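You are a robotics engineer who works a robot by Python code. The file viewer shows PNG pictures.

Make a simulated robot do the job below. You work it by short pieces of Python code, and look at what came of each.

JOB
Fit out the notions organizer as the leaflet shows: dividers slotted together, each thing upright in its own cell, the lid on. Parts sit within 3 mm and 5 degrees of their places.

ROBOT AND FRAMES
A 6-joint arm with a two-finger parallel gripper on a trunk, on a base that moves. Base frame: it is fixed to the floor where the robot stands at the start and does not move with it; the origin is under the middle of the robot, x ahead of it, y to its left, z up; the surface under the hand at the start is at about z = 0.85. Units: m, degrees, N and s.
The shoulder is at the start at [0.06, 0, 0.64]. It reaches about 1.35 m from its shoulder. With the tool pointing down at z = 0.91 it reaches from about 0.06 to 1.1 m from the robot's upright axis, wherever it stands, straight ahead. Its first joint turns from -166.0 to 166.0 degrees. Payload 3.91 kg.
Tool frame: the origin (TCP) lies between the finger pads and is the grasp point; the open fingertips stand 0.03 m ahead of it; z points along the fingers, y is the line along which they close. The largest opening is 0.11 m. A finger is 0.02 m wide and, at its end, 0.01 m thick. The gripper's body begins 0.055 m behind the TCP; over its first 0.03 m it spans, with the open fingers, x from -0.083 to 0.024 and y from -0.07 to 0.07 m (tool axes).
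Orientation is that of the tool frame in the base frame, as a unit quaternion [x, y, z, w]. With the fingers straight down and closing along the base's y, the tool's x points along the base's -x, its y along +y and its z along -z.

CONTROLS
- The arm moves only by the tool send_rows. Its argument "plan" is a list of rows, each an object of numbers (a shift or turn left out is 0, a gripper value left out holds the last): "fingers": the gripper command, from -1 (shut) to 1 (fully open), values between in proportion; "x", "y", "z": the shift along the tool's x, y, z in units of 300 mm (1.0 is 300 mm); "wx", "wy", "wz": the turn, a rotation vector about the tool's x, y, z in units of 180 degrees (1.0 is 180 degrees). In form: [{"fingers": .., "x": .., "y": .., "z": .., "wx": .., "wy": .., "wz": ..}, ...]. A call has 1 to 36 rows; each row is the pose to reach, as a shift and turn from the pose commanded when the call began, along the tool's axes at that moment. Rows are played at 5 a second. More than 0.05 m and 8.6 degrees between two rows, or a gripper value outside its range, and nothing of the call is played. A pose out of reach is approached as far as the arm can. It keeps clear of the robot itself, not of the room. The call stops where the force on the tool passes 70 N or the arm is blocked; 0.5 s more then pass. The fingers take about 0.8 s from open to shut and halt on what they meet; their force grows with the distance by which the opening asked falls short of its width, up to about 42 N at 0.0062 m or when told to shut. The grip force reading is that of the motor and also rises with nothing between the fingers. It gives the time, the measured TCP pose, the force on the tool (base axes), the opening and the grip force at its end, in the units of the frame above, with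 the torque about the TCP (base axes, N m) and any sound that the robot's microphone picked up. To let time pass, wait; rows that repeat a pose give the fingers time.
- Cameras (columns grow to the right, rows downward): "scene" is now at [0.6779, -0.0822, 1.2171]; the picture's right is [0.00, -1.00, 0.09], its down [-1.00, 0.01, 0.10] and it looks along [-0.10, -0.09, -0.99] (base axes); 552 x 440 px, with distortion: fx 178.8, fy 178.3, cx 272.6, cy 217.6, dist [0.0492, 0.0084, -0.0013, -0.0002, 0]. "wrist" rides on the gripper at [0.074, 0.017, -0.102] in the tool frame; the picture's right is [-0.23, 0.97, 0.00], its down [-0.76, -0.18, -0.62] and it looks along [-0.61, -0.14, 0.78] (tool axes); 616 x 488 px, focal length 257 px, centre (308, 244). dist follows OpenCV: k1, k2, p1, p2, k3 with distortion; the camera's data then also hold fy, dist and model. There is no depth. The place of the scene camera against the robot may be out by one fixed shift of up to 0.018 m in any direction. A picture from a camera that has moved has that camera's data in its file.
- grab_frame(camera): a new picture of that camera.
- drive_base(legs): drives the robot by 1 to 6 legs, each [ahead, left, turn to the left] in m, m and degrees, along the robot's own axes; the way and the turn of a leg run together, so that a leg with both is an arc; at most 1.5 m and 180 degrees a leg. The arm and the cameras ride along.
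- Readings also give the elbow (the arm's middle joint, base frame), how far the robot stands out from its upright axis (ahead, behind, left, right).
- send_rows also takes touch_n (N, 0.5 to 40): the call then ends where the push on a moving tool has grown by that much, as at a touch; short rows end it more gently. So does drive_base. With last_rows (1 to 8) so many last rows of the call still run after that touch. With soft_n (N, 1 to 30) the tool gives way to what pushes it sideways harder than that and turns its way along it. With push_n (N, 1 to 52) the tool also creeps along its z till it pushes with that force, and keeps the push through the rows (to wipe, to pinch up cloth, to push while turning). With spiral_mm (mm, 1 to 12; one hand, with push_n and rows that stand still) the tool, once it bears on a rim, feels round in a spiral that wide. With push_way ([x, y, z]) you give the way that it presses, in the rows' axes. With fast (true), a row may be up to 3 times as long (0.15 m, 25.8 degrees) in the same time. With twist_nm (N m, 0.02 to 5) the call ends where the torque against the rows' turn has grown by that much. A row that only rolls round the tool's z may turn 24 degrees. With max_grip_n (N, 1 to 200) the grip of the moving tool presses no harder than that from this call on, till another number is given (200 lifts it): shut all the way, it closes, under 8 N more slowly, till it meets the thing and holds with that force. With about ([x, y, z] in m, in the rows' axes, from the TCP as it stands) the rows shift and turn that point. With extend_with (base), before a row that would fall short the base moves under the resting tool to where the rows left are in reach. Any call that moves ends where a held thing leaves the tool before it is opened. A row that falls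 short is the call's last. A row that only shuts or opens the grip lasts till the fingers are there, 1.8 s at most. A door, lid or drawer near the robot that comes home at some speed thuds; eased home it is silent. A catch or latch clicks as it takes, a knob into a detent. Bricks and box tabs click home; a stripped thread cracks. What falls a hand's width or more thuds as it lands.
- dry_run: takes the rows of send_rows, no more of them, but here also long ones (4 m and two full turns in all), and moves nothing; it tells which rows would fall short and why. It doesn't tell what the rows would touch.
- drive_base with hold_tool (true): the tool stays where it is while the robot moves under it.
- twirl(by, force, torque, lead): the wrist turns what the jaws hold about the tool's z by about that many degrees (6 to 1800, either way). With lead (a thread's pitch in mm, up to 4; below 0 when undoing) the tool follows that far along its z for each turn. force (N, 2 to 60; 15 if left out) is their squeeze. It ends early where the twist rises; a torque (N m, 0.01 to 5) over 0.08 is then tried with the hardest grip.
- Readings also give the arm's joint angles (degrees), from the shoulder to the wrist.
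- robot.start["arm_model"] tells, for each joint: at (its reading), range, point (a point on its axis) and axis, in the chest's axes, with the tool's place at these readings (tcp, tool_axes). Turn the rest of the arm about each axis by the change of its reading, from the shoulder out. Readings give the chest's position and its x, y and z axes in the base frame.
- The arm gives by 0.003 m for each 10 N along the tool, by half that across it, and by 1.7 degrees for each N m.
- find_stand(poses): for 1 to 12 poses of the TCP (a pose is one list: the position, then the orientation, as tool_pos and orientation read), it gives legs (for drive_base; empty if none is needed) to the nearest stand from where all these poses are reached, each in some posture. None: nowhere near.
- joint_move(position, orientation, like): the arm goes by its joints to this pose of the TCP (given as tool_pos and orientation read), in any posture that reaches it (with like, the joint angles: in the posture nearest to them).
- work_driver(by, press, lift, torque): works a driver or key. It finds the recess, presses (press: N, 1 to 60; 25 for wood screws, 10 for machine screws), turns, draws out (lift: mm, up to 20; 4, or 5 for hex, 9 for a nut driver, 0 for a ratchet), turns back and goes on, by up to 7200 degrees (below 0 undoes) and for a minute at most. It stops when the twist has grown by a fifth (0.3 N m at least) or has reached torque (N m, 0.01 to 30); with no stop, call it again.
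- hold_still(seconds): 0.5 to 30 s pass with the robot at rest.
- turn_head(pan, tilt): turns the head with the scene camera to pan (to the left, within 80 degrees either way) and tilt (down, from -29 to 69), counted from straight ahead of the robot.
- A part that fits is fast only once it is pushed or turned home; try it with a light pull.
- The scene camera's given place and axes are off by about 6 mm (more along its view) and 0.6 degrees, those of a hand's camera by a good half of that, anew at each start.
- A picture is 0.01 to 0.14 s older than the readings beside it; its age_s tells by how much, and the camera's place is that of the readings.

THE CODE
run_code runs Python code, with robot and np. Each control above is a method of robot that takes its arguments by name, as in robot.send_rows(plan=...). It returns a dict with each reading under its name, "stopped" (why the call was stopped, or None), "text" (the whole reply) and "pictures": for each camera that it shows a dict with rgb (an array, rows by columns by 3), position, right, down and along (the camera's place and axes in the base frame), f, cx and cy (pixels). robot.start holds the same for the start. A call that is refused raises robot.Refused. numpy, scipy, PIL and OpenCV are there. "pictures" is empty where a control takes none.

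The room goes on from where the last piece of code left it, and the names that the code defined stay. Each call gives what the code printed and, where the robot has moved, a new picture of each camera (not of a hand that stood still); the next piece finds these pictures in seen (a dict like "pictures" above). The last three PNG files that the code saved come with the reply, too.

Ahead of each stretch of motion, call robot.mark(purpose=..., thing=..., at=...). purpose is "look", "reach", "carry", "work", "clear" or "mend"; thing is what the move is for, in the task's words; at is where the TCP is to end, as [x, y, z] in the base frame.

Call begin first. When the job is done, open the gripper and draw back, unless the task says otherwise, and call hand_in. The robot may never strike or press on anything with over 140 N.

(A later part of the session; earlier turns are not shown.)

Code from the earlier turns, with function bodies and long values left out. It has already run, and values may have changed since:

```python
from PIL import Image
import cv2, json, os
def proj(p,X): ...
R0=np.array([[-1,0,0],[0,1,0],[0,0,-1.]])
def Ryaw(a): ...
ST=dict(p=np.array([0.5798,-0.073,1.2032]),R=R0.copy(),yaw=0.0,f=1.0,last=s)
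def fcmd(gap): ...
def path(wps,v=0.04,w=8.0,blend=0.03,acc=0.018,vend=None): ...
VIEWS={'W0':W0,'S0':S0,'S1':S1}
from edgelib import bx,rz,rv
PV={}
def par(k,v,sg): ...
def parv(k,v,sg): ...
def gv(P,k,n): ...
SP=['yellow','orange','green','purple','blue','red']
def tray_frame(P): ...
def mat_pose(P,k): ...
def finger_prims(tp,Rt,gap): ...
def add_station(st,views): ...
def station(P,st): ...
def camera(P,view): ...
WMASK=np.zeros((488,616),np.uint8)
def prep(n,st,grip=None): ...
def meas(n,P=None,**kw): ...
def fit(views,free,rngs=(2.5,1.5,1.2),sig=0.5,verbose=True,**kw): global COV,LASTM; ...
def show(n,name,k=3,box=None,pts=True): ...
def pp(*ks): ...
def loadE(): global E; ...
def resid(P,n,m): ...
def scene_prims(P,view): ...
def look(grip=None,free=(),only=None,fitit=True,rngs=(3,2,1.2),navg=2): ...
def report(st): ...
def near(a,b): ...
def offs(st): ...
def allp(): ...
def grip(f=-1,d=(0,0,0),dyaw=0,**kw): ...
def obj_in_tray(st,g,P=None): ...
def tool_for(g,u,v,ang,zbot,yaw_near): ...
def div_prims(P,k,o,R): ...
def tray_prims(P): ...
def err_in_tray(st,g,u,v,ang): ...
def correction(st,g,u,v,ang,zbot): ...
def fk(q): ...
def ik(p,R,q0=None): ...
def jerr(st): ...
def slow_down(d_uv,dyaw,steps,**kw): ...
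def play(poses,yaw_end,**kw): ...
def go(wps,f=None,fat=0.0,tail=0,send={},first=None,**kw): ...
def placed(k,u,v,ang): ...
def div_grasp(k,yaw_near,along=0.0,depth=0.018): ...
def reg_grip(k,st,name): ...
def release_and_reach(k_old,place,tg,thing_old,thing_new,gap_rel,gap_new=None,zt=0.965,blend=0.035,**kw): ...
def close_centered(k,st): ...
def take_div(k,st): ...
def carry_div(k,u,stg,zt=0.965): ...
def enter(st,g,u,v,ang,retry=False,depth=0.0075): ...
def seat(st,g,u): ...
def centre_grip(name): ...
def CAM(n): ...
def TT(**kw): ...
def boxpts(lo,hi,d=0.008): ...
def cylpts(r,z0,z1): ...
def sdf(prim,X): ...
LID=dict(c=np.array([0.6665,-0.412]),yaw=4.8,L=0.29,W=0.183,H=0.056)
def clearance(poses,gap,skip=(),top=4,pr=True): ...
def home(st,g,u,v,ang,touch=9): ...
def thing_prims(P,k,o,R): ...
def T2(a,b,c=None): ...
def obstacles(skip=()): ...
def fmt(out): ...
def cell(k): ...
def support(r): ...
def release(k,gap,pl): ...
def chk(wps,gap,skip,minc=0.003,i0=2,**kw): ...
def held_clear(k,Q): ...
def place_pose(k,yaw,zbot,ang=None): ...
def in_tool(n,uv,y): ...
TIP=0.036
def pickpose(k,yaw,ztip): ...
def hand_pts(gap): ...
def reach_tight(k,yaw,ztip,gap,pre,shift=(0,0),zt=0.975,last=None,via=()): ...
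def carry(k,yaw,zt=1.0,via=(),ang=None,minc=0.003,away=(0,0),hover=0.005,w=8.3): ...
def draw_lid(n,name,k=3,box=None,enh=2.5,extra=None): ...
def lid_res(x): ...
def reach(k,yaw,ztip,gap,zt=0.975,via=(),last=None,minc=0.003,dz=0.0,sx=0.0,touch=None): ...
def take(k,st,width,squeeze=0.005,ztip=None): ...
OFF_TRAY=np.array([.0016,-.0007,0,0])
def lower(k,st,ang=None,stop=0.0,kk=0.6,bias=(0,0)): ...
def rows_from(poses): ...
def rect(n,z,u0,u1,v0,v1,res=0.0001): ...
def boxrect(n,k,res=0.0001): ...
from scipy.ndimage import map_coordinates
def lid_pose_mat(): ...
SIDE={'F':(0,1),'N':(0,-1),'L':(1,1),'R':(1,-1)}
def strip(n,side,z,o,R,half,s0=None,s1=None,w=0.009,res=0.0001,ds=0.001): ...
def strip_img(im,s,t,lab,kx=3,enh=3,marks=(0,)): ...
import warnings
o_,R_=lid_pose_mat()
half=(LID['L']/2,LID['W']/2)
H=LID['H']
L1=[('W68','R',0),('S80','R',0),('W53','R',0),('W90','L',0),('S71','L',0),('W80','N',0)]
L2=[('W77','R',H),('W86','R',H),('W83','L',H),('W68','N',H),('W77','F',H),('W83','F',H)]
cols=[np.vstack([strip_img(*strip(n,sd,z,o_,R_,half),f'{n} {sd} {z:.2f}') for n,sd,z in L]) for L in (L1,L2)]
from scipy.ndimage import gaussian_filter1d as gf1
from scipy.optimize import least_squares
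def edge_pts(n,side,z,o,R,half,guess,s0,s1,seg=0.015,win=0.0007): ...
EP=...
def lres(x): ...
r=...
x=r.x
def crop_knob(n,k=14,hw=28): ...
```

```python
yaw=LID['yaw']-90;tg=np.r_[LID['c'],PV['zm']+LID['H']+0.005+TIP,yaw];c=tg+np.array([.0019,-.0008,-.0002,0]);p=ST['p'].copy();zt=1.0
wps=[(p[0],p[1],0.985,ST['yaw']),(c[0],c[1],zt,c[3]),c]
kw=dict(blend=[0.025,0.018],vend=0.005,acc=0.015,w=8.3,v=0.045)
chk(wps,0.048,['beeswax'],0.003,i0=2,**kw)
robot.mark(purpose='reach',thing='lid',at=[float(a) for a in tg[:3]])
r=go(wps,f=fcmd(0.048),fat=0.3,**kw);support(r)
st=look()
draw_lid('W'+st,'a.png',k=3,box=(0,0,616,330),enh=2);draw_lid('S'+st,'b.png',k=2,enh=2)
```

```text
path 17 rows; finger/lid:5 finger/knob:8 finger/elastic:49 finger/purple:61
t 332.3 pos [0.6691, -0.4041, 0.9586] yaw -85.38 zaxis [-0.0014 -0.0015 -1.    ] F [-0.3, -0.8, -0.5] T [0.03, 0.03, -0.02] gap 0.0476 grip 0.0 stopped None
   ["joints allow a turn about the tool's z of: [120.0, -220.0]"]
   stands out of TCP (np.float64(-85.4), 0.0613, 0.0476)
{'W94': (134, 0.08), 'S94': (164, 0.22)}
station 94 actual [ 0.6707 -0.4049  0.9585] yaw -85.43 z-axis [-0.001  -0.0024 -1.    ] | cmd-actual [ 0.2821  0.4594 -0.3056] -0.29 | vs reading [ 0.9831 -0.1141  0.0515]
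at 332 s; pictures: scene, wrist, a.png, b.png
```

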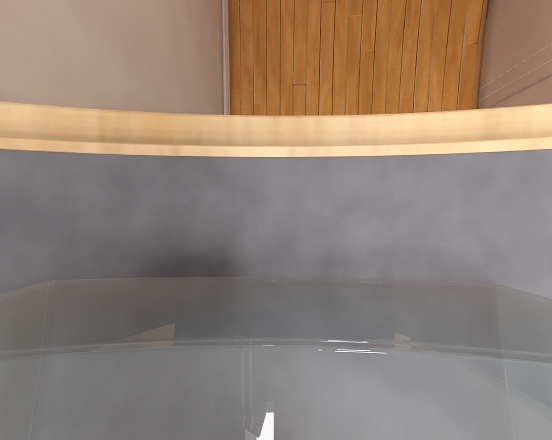

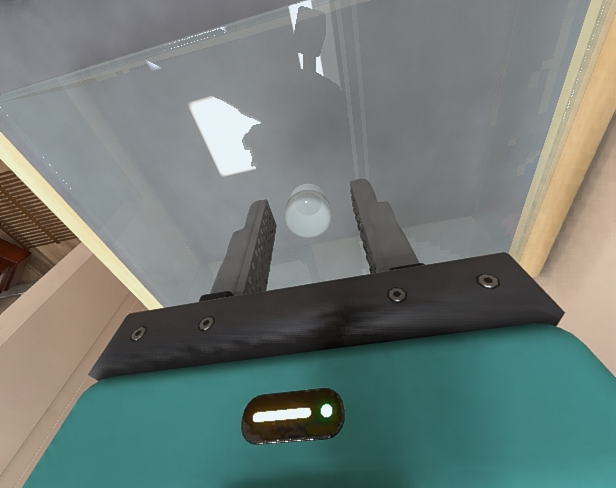

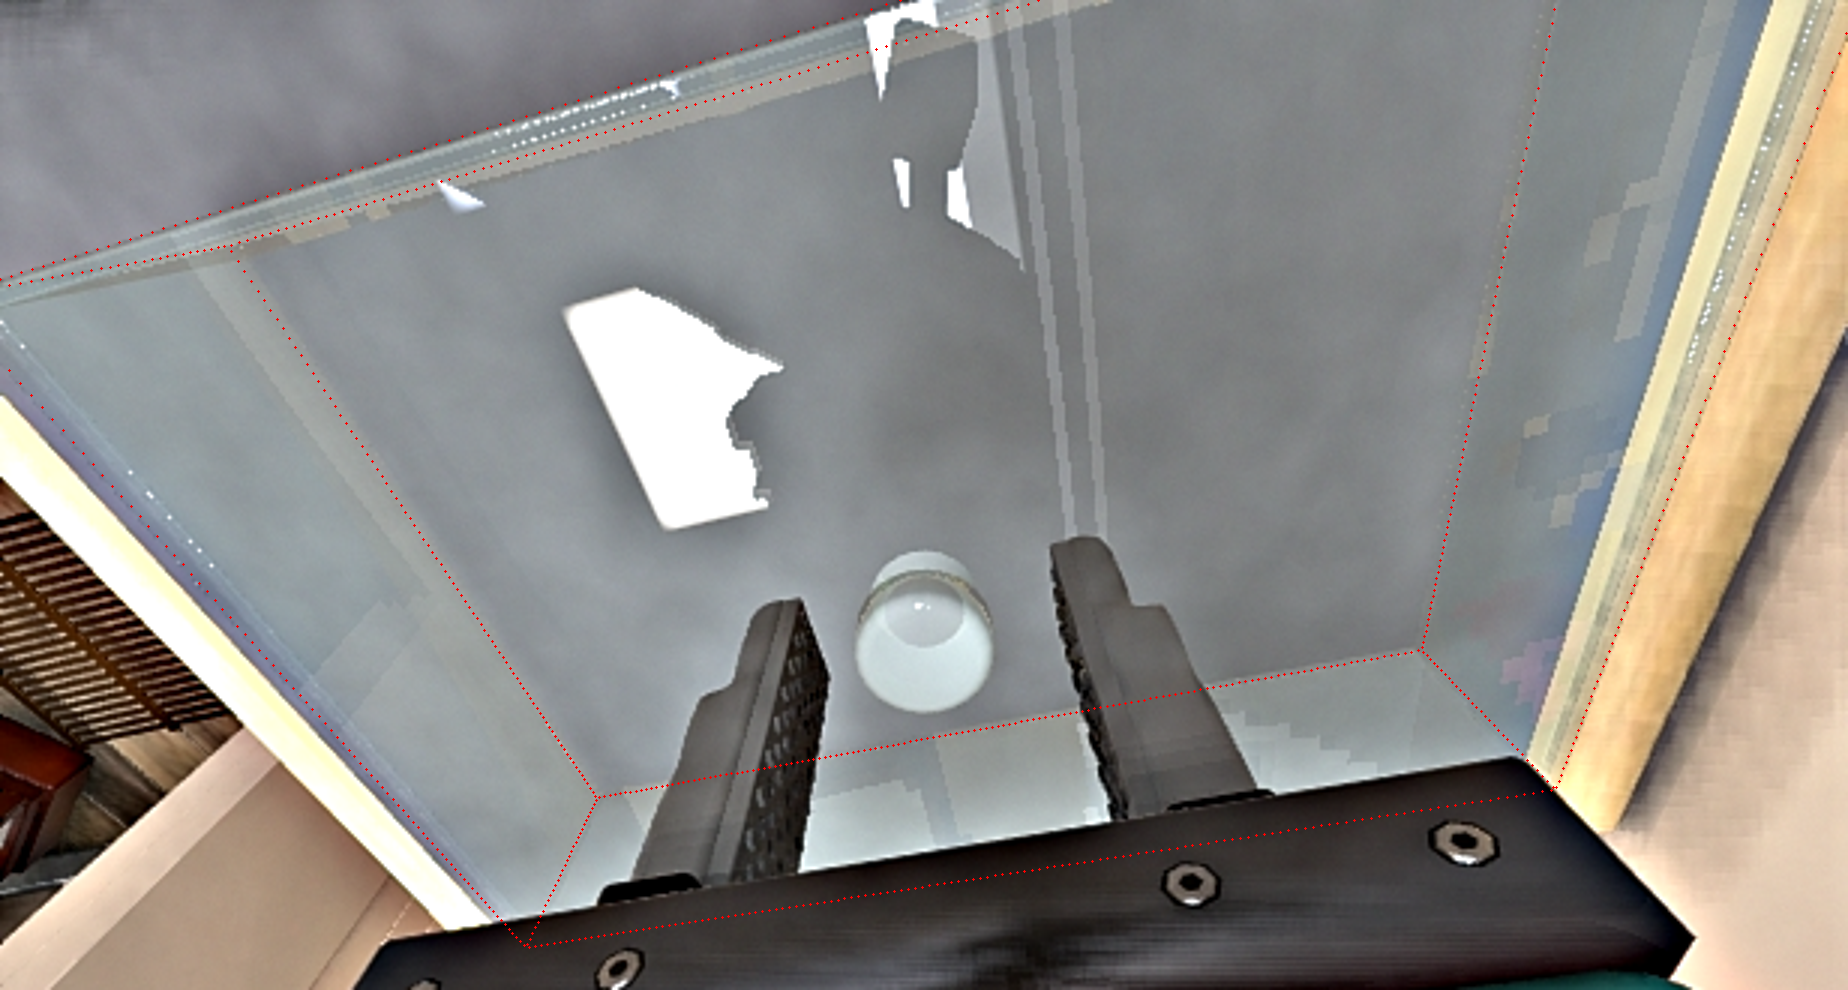

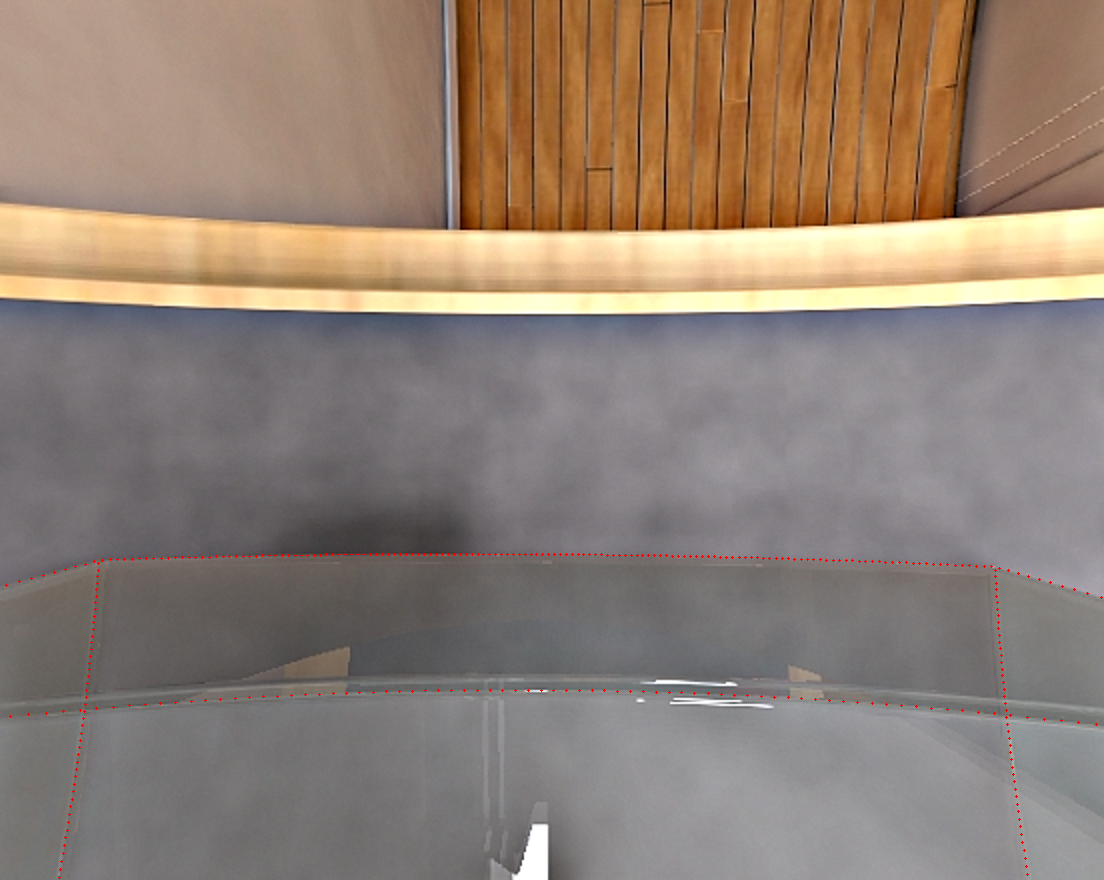

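```python
o_,R_=lid_pose_mat();half=(LID['L']/2,LID['W']/2);H=LID['H']
def strips(st,o_,R_,name='a.png',enh=3):
    W,S='W'+st,'S'+st
    L1=[(S,'R',0),(S,'R',H),(W,'L',0),(W,'L',H),(W,'R',0)]
    L2=[(W,'N',0),(W,'F',0),(W,'N',H),(W,'F',H),(S,'F',0)]
    cols=[np.vstack([strip_img(*strip(n,sd,z,o_,R_,half),f'{n} {sd} {z:.2f}',enh=enh,kx=3 if sd in'LR' else 5) for n,sd,z in L]) for L in (L1,L2)]
    Image.fromarray(np.hstack(cols)).save(name)
strips('94',o_,R_)
def knob_img(n,o_,R_,k=16,hw=35):
    cam=camera(PV,VIEWS[n]);u=proj(cam,(o_+R_[:,2]*(H+.015))[None])[0];b=(int(u[0])-hw,int(u[1])-hw,int(u[0])+hw,int(u[1])+hw)
    im=VIEWS[n].get('avg',VIEWS[n]['rgb']).astype(np.float32);bl=cv2.GaussianBlur(im,(0,0),10);im=np.clip(bl+(im-bl)*2,0,255).astype(np.uint8)
    a=np.array(Image.fromarray(im).crop(b).resize((2*hw*k,2*hw*k),Image.LANCZOS))
    for z,rr,c in[(0,.011,(0,255,0)),(0.012,.013,(255,0,0)),(0.022,.0125,(0,0,255))]:
        for an in np.linspace(0,6.28,60):
            q=(proj(cam,(o_+R_@np.array([rr*np.cos(an),rr*np.sin(an),H+z]))[None])[0]-b[:2]+.5)*k;cv2.circle(a,(int(q[0]),int(q[1])),2,c,-1)
    return a
Image.fromarray(knob_img('W94',o_,R_,k=12)).save('b.png')
tp,Rt=station(PV,'94');print(Rt.T@(o_-tp)*1e3)
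```

```text
[  1.6349  -1.3909 106.0679]
at 332 s; pictures: a.png, b.png
```

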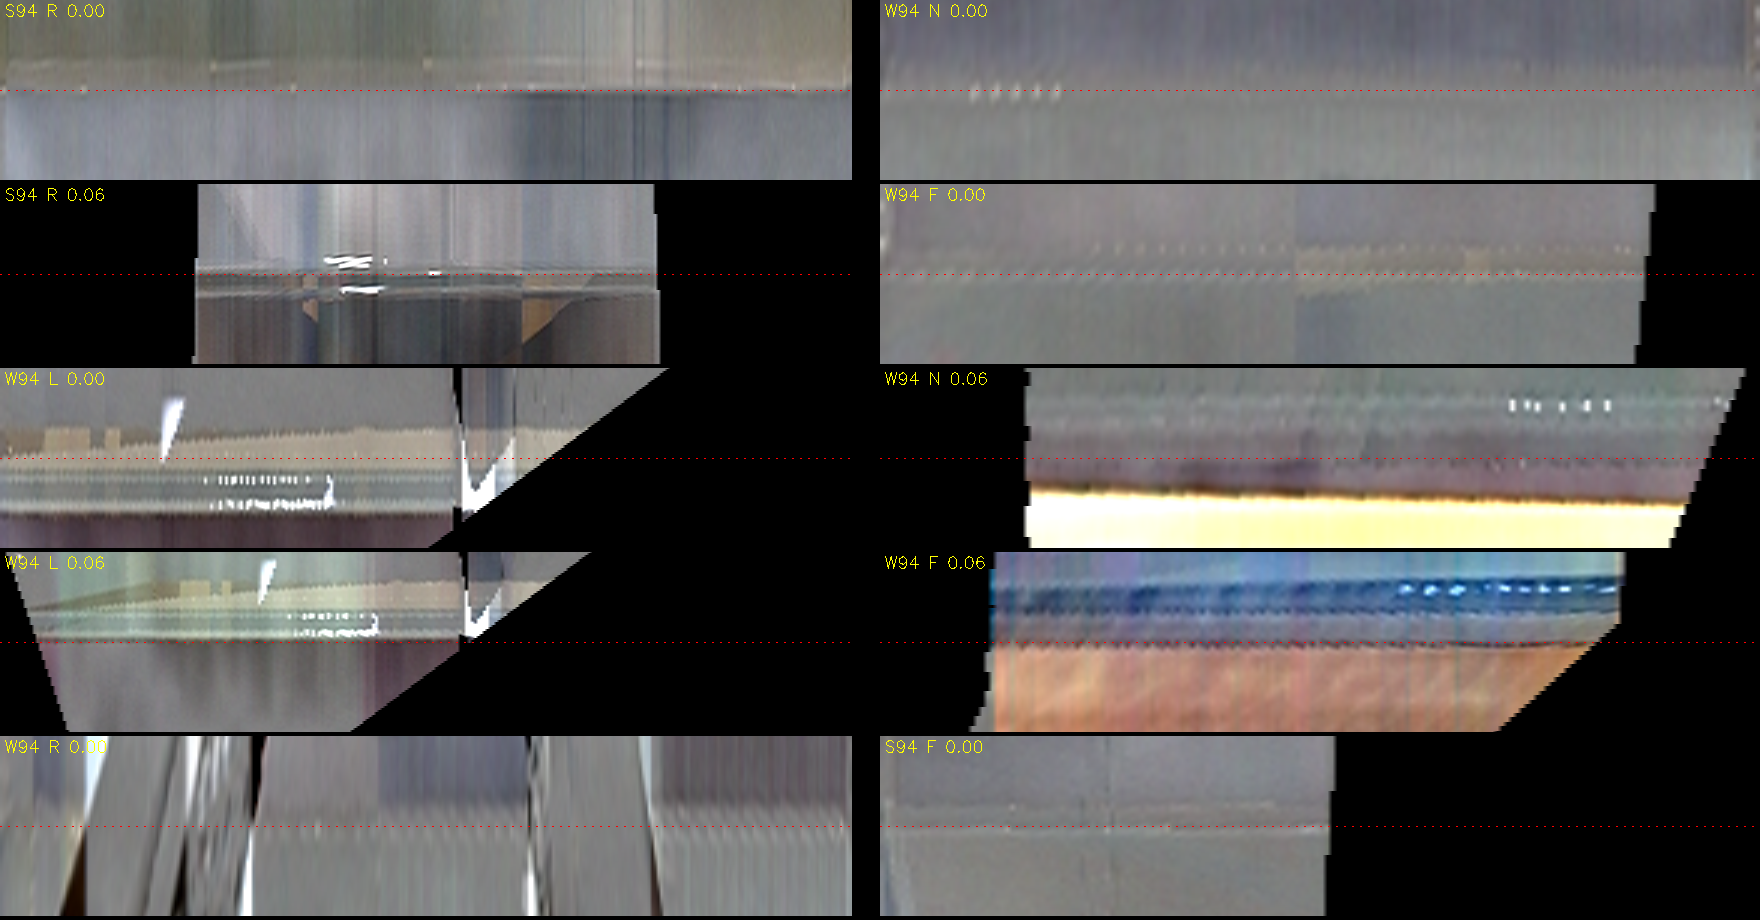

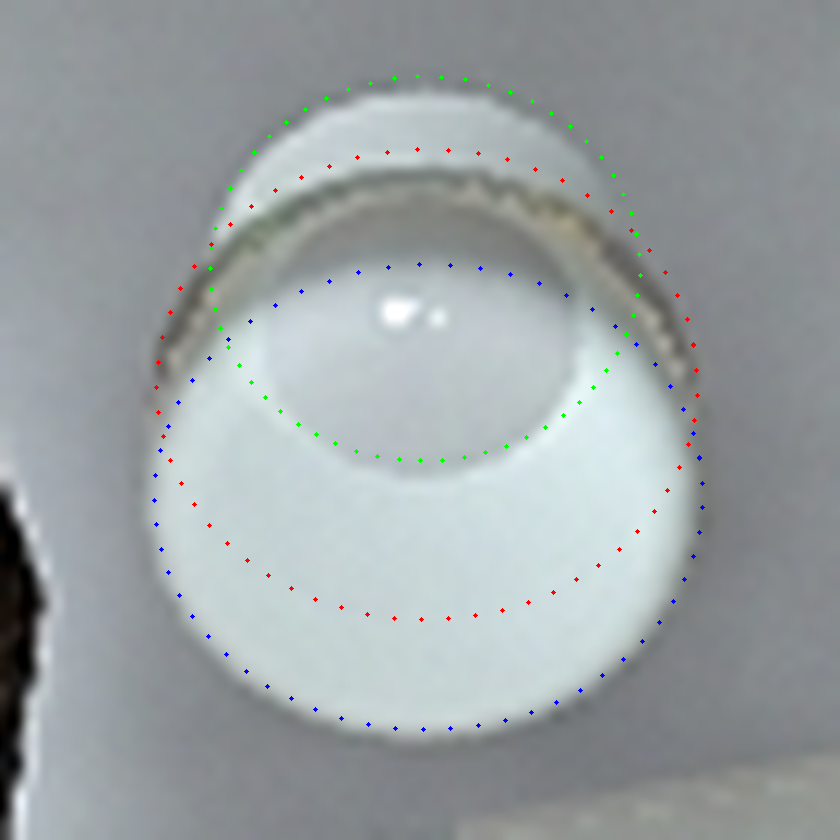

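```python
t=Rt.T@(o_-tp);d=np.array([0.0012,-0.0014,0]);q=ST['p']+ST['R']@d
robot.mark(purpose='reach',thing='lid',at=[float(LID['c'][0]),float(LID['c'][1]),float(tp[2])])
f=fcmd(0.017)
r=play([(q,ST['R'],fcmd(0.034)),(q,ST['R'],fcmd(0.029)),(q,ST['R'],fcmd(0.025)),(q,ST['R'],f),(q,ST['R'],f),(q,ST['R'],f)],ST['yaw'])
st=look();strips(st,o_,R_)
tp,Rt=station(PV,st);GL=dict(t=Rt.T@(o_-tp),R=Rt.T@R_);print(GL)
to,tR=tray_frame(PV)
def lid_tool(zbot,yawlid):
    yaw=yawlid-90;return np.r_[to[:2]-(Ryaw(yaw)@GL['t'])[:2],zbot+GL['t'][2],yaw]
def lid_clear(Q):
    OB=[o for o in obstacles(['lid'])];best={}
    pts=boxpts(np.array([-half[0],-half[1],0]),np.array([half[0],half[1],H]),.005);pts=pts[(abs(pts[:,0])>half[0]-1e-4)|(abs(pts[:,1])>half[1]-1e-4)|(pts[:,2]>H-1e-4)]
    for q in Q:
        X=(pts@GL['R'].T+GL['t'])@Ryaw(q[3]).T+q[:3]
        for ob in OB: best[ob[4]]=min(best.get(ob[4],9),sdf(ob,X).min())
    out=sorted(best.items(),key=lambda a:a[1])[:6];print('   lid clears',[(a,round(d*1e3,1)) for a,d in out]);return out
tg=lid_tool(PV['ztop']+0.007,PV['tray.2']+180);c=tg+OFF_TRAY;p=ST['p'];zt=1.035
wps=[(p[0],p[1],zt,ST['yaw']),(0.55,-0.17,zt,-28),(c[0],c[1],zt,c[3]),c]
kw=dict(blend=[0.03,0.08,0.012],vend=0.004,acc=0.010,w=6.0,v=0.036)
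Q=path(wps,**kw);print(len(Q),c);lid_clear(Q[:-4]);lid_clear(Q);chk(wps,0.026,['lid'],0.003,i0=0,**kw)
```

```text
t 333.9 pos [0.6671, -0.404, 0.9579] yaw -85.87 zaxis [-0.0014 -0.0015 -1.    ] F [-1.2, -0.7, 0.4] T [0.03, 0.08, 0.0] gap 0.025 grip 38.6 stopped None
   ['mean force: [0.12, 0.05, 0.24]', "joints allow a turn about the tool's z of: [120.0, -220.0]"]
{'W95': (134, 0.09), 'S95': (164, 0.14)}
station 95 actual [ 0.6685 -0.4038  0.9581] yaw -85.94 z-axis [-0.0019 -0.0002 -1.    ] | cmd-actual [0.9978 0.3976 0.1252] 0.21 | vs reading [1.3423 0.1381 0.0222]
{'t': array([0.0001, 0.0008, 0.1056]), 'R': array([[ 0.0037,  1.    , -0.0001],
       [ 1.    , -0.0037, -0.0019],
       [-0.0019, -0.0001, -1.    ]])}
26 [ 0.5019  0.1641  1.0006 -2.6328]
   lid clears [('orange', np.float64(23.8)), ('red', np.float64(23.8)), ('green', np.float64(24.0)), ('purple', np.float64(24.1)), ('yellow', np.float64(24.1)), ('blue', np.float64(24.2))]
   lid clears [('tray', np.float64(7.0)), ('yellow', np.float64(11.8)), ('red', np.float64(12.0)), ('chalk', np.float64(12.2)), ('snaps', np.float64(12.3)), ('d1', np.float64(12.6))]
   path 26 rows; finger/green:59 finger/blue:61 finger/tin:63 finger/hooks:63
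at 334 s; pictures: scene, wrist, a.png
```

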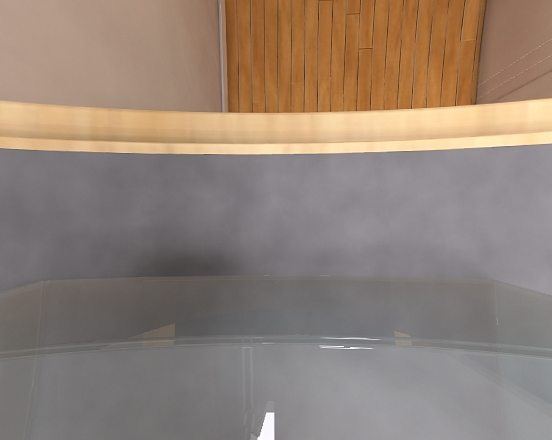

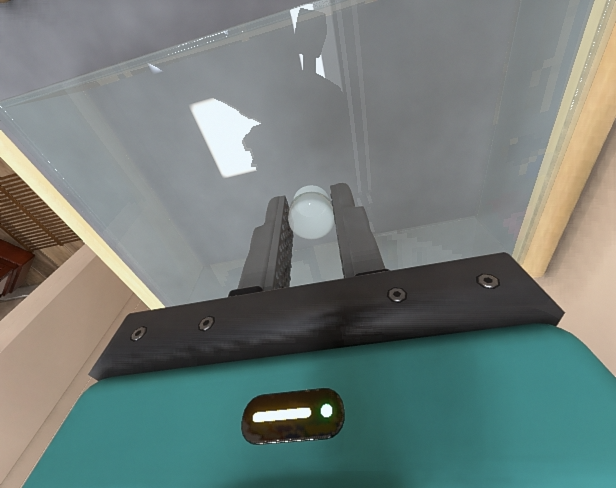

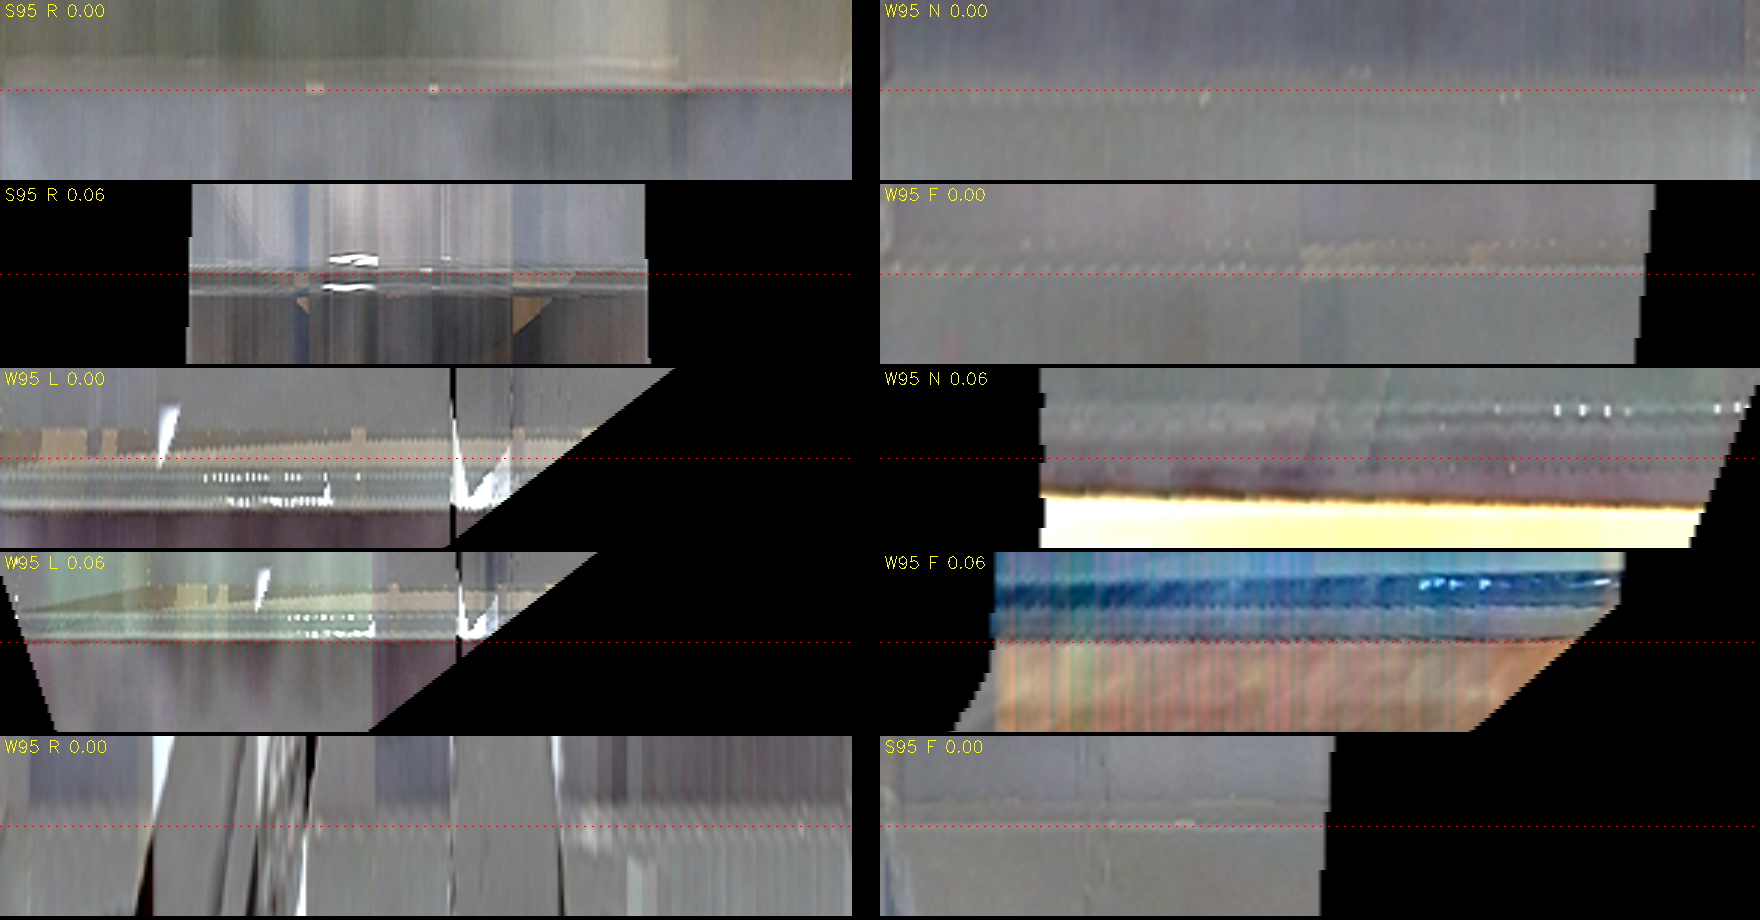

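```python
GL['t'][1]-=0.0005
def lid_tool(zbot,yawlid):
    Rl=R0@GL['R'];yaw=yawlid-np.degrees(np.arctan2(Rl[1,0],Rl[0,0]));return np.r_[to[:2]-(Ryaw(yaw)@GL['t'])[:2],zbot+GL['t'][2],yaw]
tg=lid_tool(PV['ztop']+0.007,PV['tray.2']+180);c=tg+OFF_TRAY+[0,0,0.001,0];print(c);assert abs(c[3]+2.8)<.5
wps=[(p[0],p[1],zt,ST['yaw']),(0.55,-0.17,zt,-28),(c[0],c[1],zt,c[3]),c]
robot.mark(purpose='carry',thing='lid',at=[float(a) for a in lid_tool(PV['zf'],PV['tray.2']+180)[:3]])
r=go(wps,**kw)
st=look(free=['in_'+a for a in SP]);tp,Rt=station(PV,st);o_=tp+Rt@GL['t'];R_=Rt@GL['R']
strips(st,o_,R_,enh=2);show('W'+st,'b.png',k=3,box=(0,0,616,330));show('S'+st,'c.png',k=3,box=(0,200,552,440))
```

```text
[ 0.5019  0.1646  1.0016 -2.8459]
t 339.7 pos [0.4995, 0.1647, 1.0012] yaw -2.86 zaxis [ 0.0019 -0.002  -1.    ] F [0.6, 0.9, -4.4] T [-0.03, -0.02, 0.01] gap 0.025 grip 37.8 stopped None
   ["joints allow a turn about the tool's z of: [140.0, -190.0]"]
{'W96': (1670, 0.29), 'S96': (1282, 0.46)}
station 96 actual [0.4995 0.166  1.0008] yaw -2.98 z-axis [ 0.0019 -0.0006 -1.    ] | cmd-actual [ 2.445  -1.4506  0.8236] 0.13 | vs reading [-0.1861  0.4374  0.0586]
at 340 s; pictures: scene, wrist, a.png, b.png, c.png
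```

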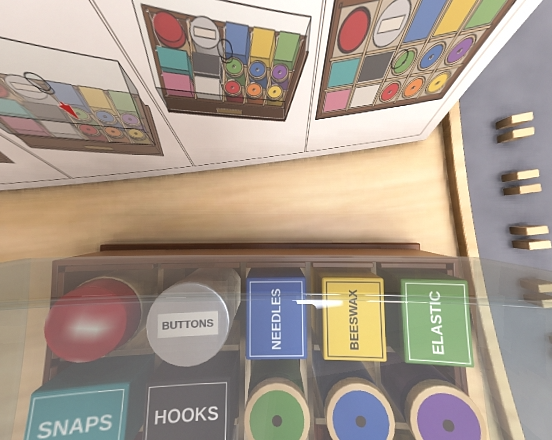

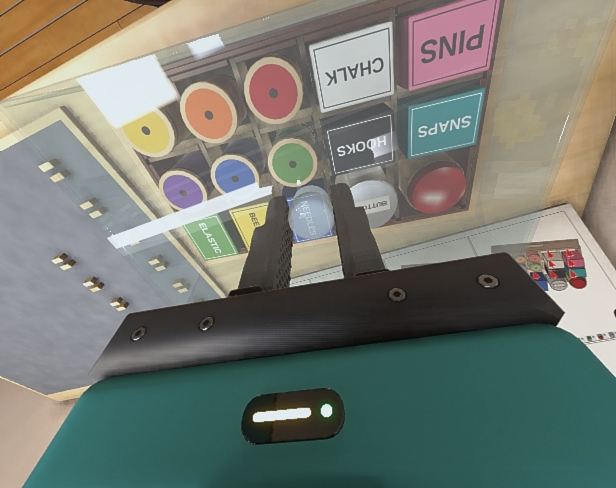

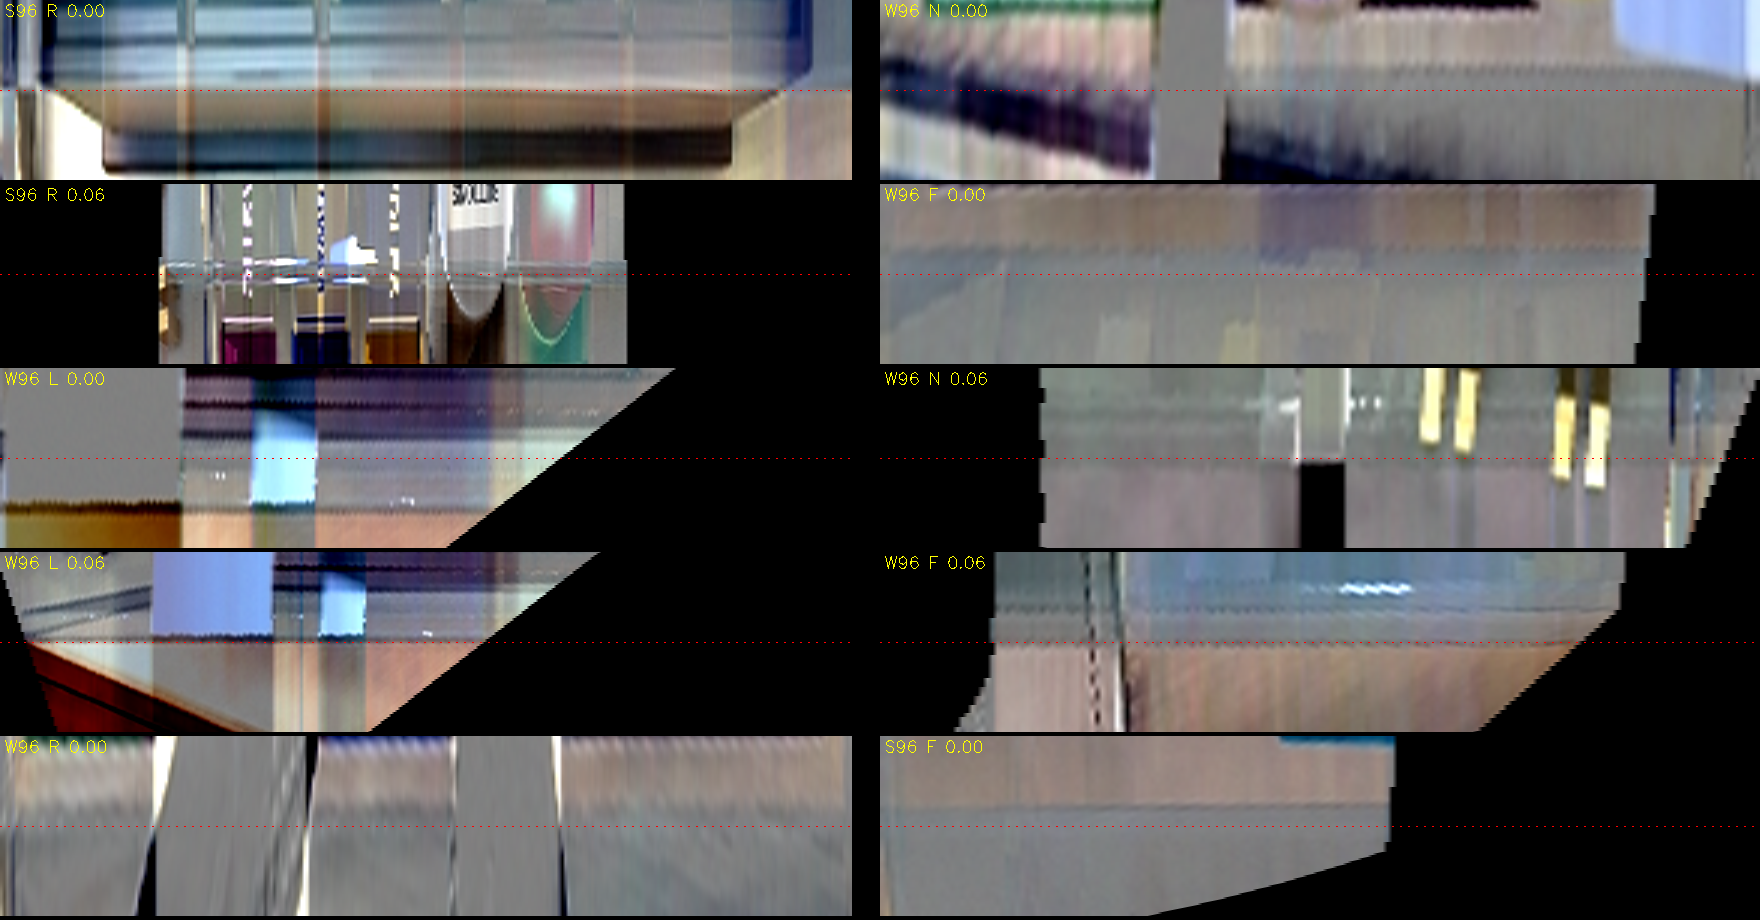

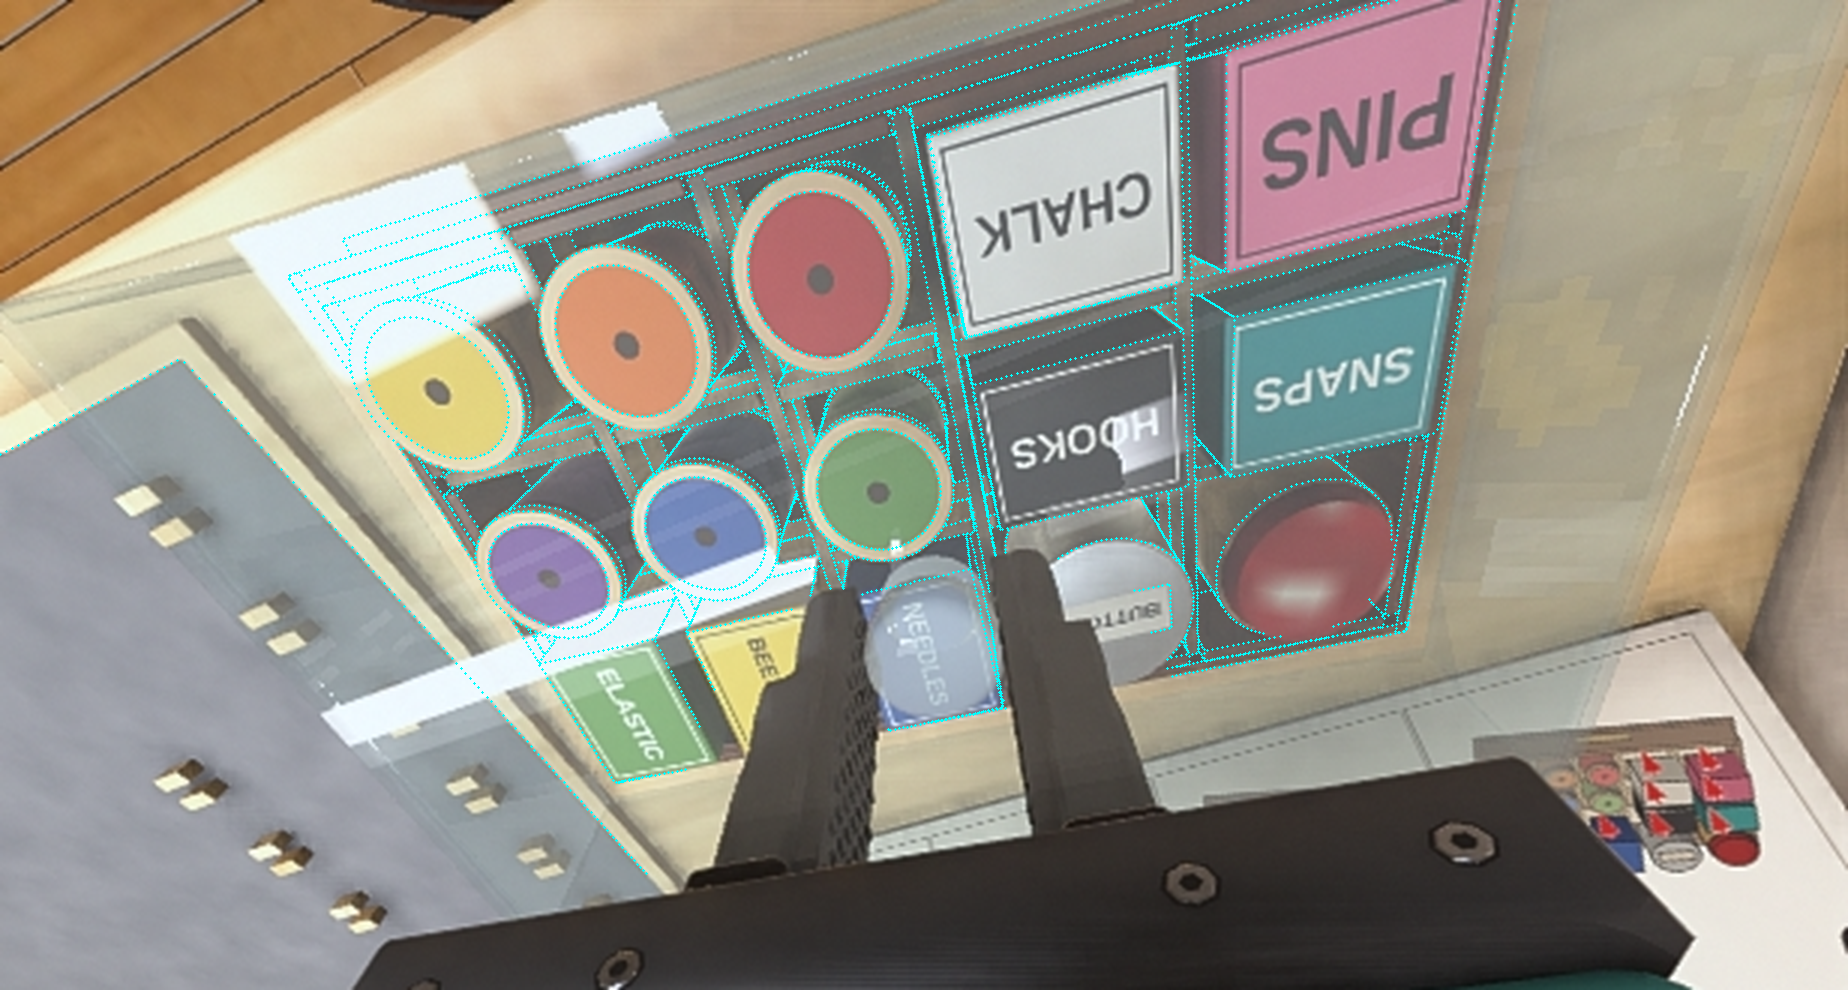

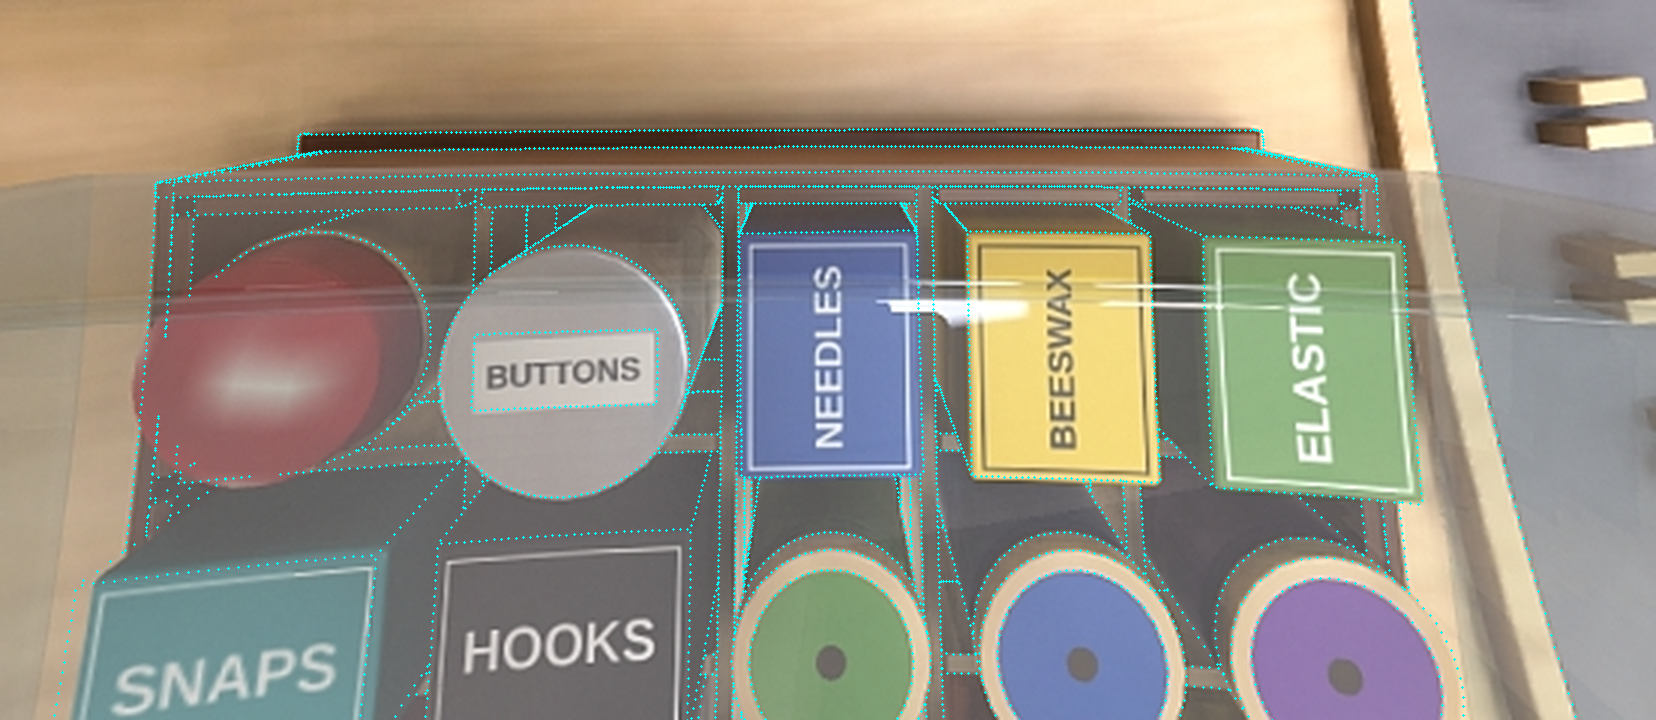

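```python
for s_ in ('94','95','96'):
    tp_,Rt_=station(PV,s_);c_=camera(PV,VIEWS['S'+s_]);print(s_,(Rt_.T@(c_['position']-tp_)).round(4),(Rt_.T@c_['along']).round(3),'rel' in VIEWS['S'+s_])
print(ST['last']['head pan, tilt'])
def lid_in_tray(o,R):
    to,tR=tray_frame(PV);a=tR.T@(o-to);Rr=tR.T@R
    print('lid in tray du %.2f dv %.2f dyaw %.2f  bottom %.1f over floor; tilt u,v'%(a[0]*1e3,a[1]*1e3,near(np.degrees(np.arctan2(Rr[1,0],Rr[0,0])),180)-180,(a[2]-PV['zf'])*1e3),np.degrees(Rr[:2,2]).round(2));return a,Rr
lid_in_tray(o_,R_)
def prof(n,sd,z,s0,s1,o,R):
    im,s,t=strip(n,sd,z,o,R,half,s0,s1,w=0.007);return t*1e3,np.nanmedian(im.sum(2)/3-np.nanmean(im.sum(2)/3,0),1)
import matplotlib;matplotlib.use('Agg');import matplotlib.pyplot as plt
```

```text
94 [-0.1263 -0.0003 -0.0166] [-0.004 -0.003  1.   ] False
95 [-0.1263 -0.0002 -0.0166] [-0.004 -0.003  1.   ] False
96 [-0.1124 -0.0091 -0.0166] [-0.004 -0.003  1.   ] False
[-0.1, 0.0]
lid in tray du -0.66 dv -0.67 dyaw -0.13  bottom 43.0 over floor; tilt u,v [ 0.08 -0.11]
Traceback (most recent call last):
  File "code123", line 10, in <module>
    import matplotlib;matplotlib.use('Agg');import matplotlib.pyplot as plt
    ^^^^^^^^^^^^^^^^^
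ModuleNotFoundError: No module named 'matplotlib'
at 340 s; pictures: none, as the robot has not moved
```

```python
tp5,Rt5=station(PV,'95');o5=tp5+Rt5@GL['t'];R5=Rt5@GL['R']
def meas_lid(st,o,R,spec):
    out=[]
    for c,sd,kind,gs,s0,s1 in spec:
        e=edge_pts(c+st,sd,H if kind=='top' else 0,o,R,half,gs*1e-3,s0,s1,seg=0.014,win=0.0011);out+=[a+(kind,) for a in e]
        print(c+st,sd,kind,np.round([a[3]*1e3 for a in e],1))
    return out
spec=[('S','R','ob',0,-.138,.138),('W','L','top',-.3,-.125,.02),('W','N','top',.4,-.05,.075),('W','F','top',0,-.06,.04),('W','N','ib',-2.4,-.08,.075),('W','F','ib',-2.4,-.08,.06),('S','F','ib',-2.4,-.085,.005),('S','N','ib',-2.4,-.085,.005),('W','R','ib',-2.4,-.135,.135)]
E5=meas_lid('95',o5,R5,spec);print();E6=meas_lid('96',o_,R_,spec)
draw_lid('S96','a.png',k=6,box=(0,230,276,330),enh=1.5,extra=[bx(o_,R_,[-half[0],-half[1],0],[half[0],half[1],H],'lid')])
draw_lid('S96','b.png',k=6,box=(276,230,552,330),enh=1.5,extra=[bx(o_,R_,[-half[0],-half[1],0],[half[0],half[1],H],'lid')])
```

```text
S95 R ob [-0.2  0.6  0.1 -0.3 -0.1 -0.3 -0.3 -0.7 -0.5 -0.5 -0.6  0.1 -0.1 -0.1 -0.2 -0.1 -0.1 -0.2 -0.2 -0.2]
W95 L top [-0.4 -0.4 -0.4 -0.3 -0.3 -0.3 -0.4 -0.5 -0.3]
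W95 N top [0.6 0.3 0.4 1.  0.5 1.1 0.9 0.9]
W95 F top [0.5 0.5 0.5 0.5 0.5 0.4 0.4]
W95 N ib [-2.4 -2.1 -2.5 -2.8 -2.8 -2.8 -2.1 -2.2 -1.9 -1.9]
W95 F ib [-2.5 -1.6 -1.6 -1.7 -2.5 -2.7 -2.1]
S95 F ib [-1.8 -2.1 -2.  -2.  -2.2 -3. ]
S95 N ib [-1.5 -1.6]
W95 R ib [-2.  -2.1 -2.1 -2.3 -2.2 -2.1 -2.6 -2.3 -2.1 -2.2 -2.1 -2.1 -2.  -2.1]

S96 R ob [-0.9  0.9 -0.3 -0.3 -0.1 -0.1 -0.2 -0.2 -0.1 -0.1 -0.1 -0.   0.1  0.1 -0.1  0.1  0.1 -0. ]
W96 L top [ 0.   0.  -0.7 -0.7 -0.8  0.  -0.7 -0.8  0.1]
W96 N top [1.  1.1 1.2 0.6 1.  0.9 0.9 0.8]
W96 F top [0.4 0.4 0.4 0.4 0.4 0.4 0.4]
W96 N ib [-2.4 -2.2 -1.8 -2.5 -2.5 -2.5 -2.5 -2.5 -2.5 -2.5]
W96 F ib [-2.8 -2.9 -1.7 -1.8 -2.  -2.5 -2.1 -2.1 -2.  -2.8]
S96 F ib [-2.  -2.1 -2.2 -2.2 -2.3]
S96 N ib [-1.8 -2.2 -3.3 -2.3]
W96 R ib [-2.4 -2.3 -2.6 -2.4 -2.4 -2.3 -2.4 -2.4 -2.2 -3.2 -2.9 -2.2 -2.2 -2.3 -2.2 -2.3 -2.1]
at 340 s; pictures: a.png, b.png
```

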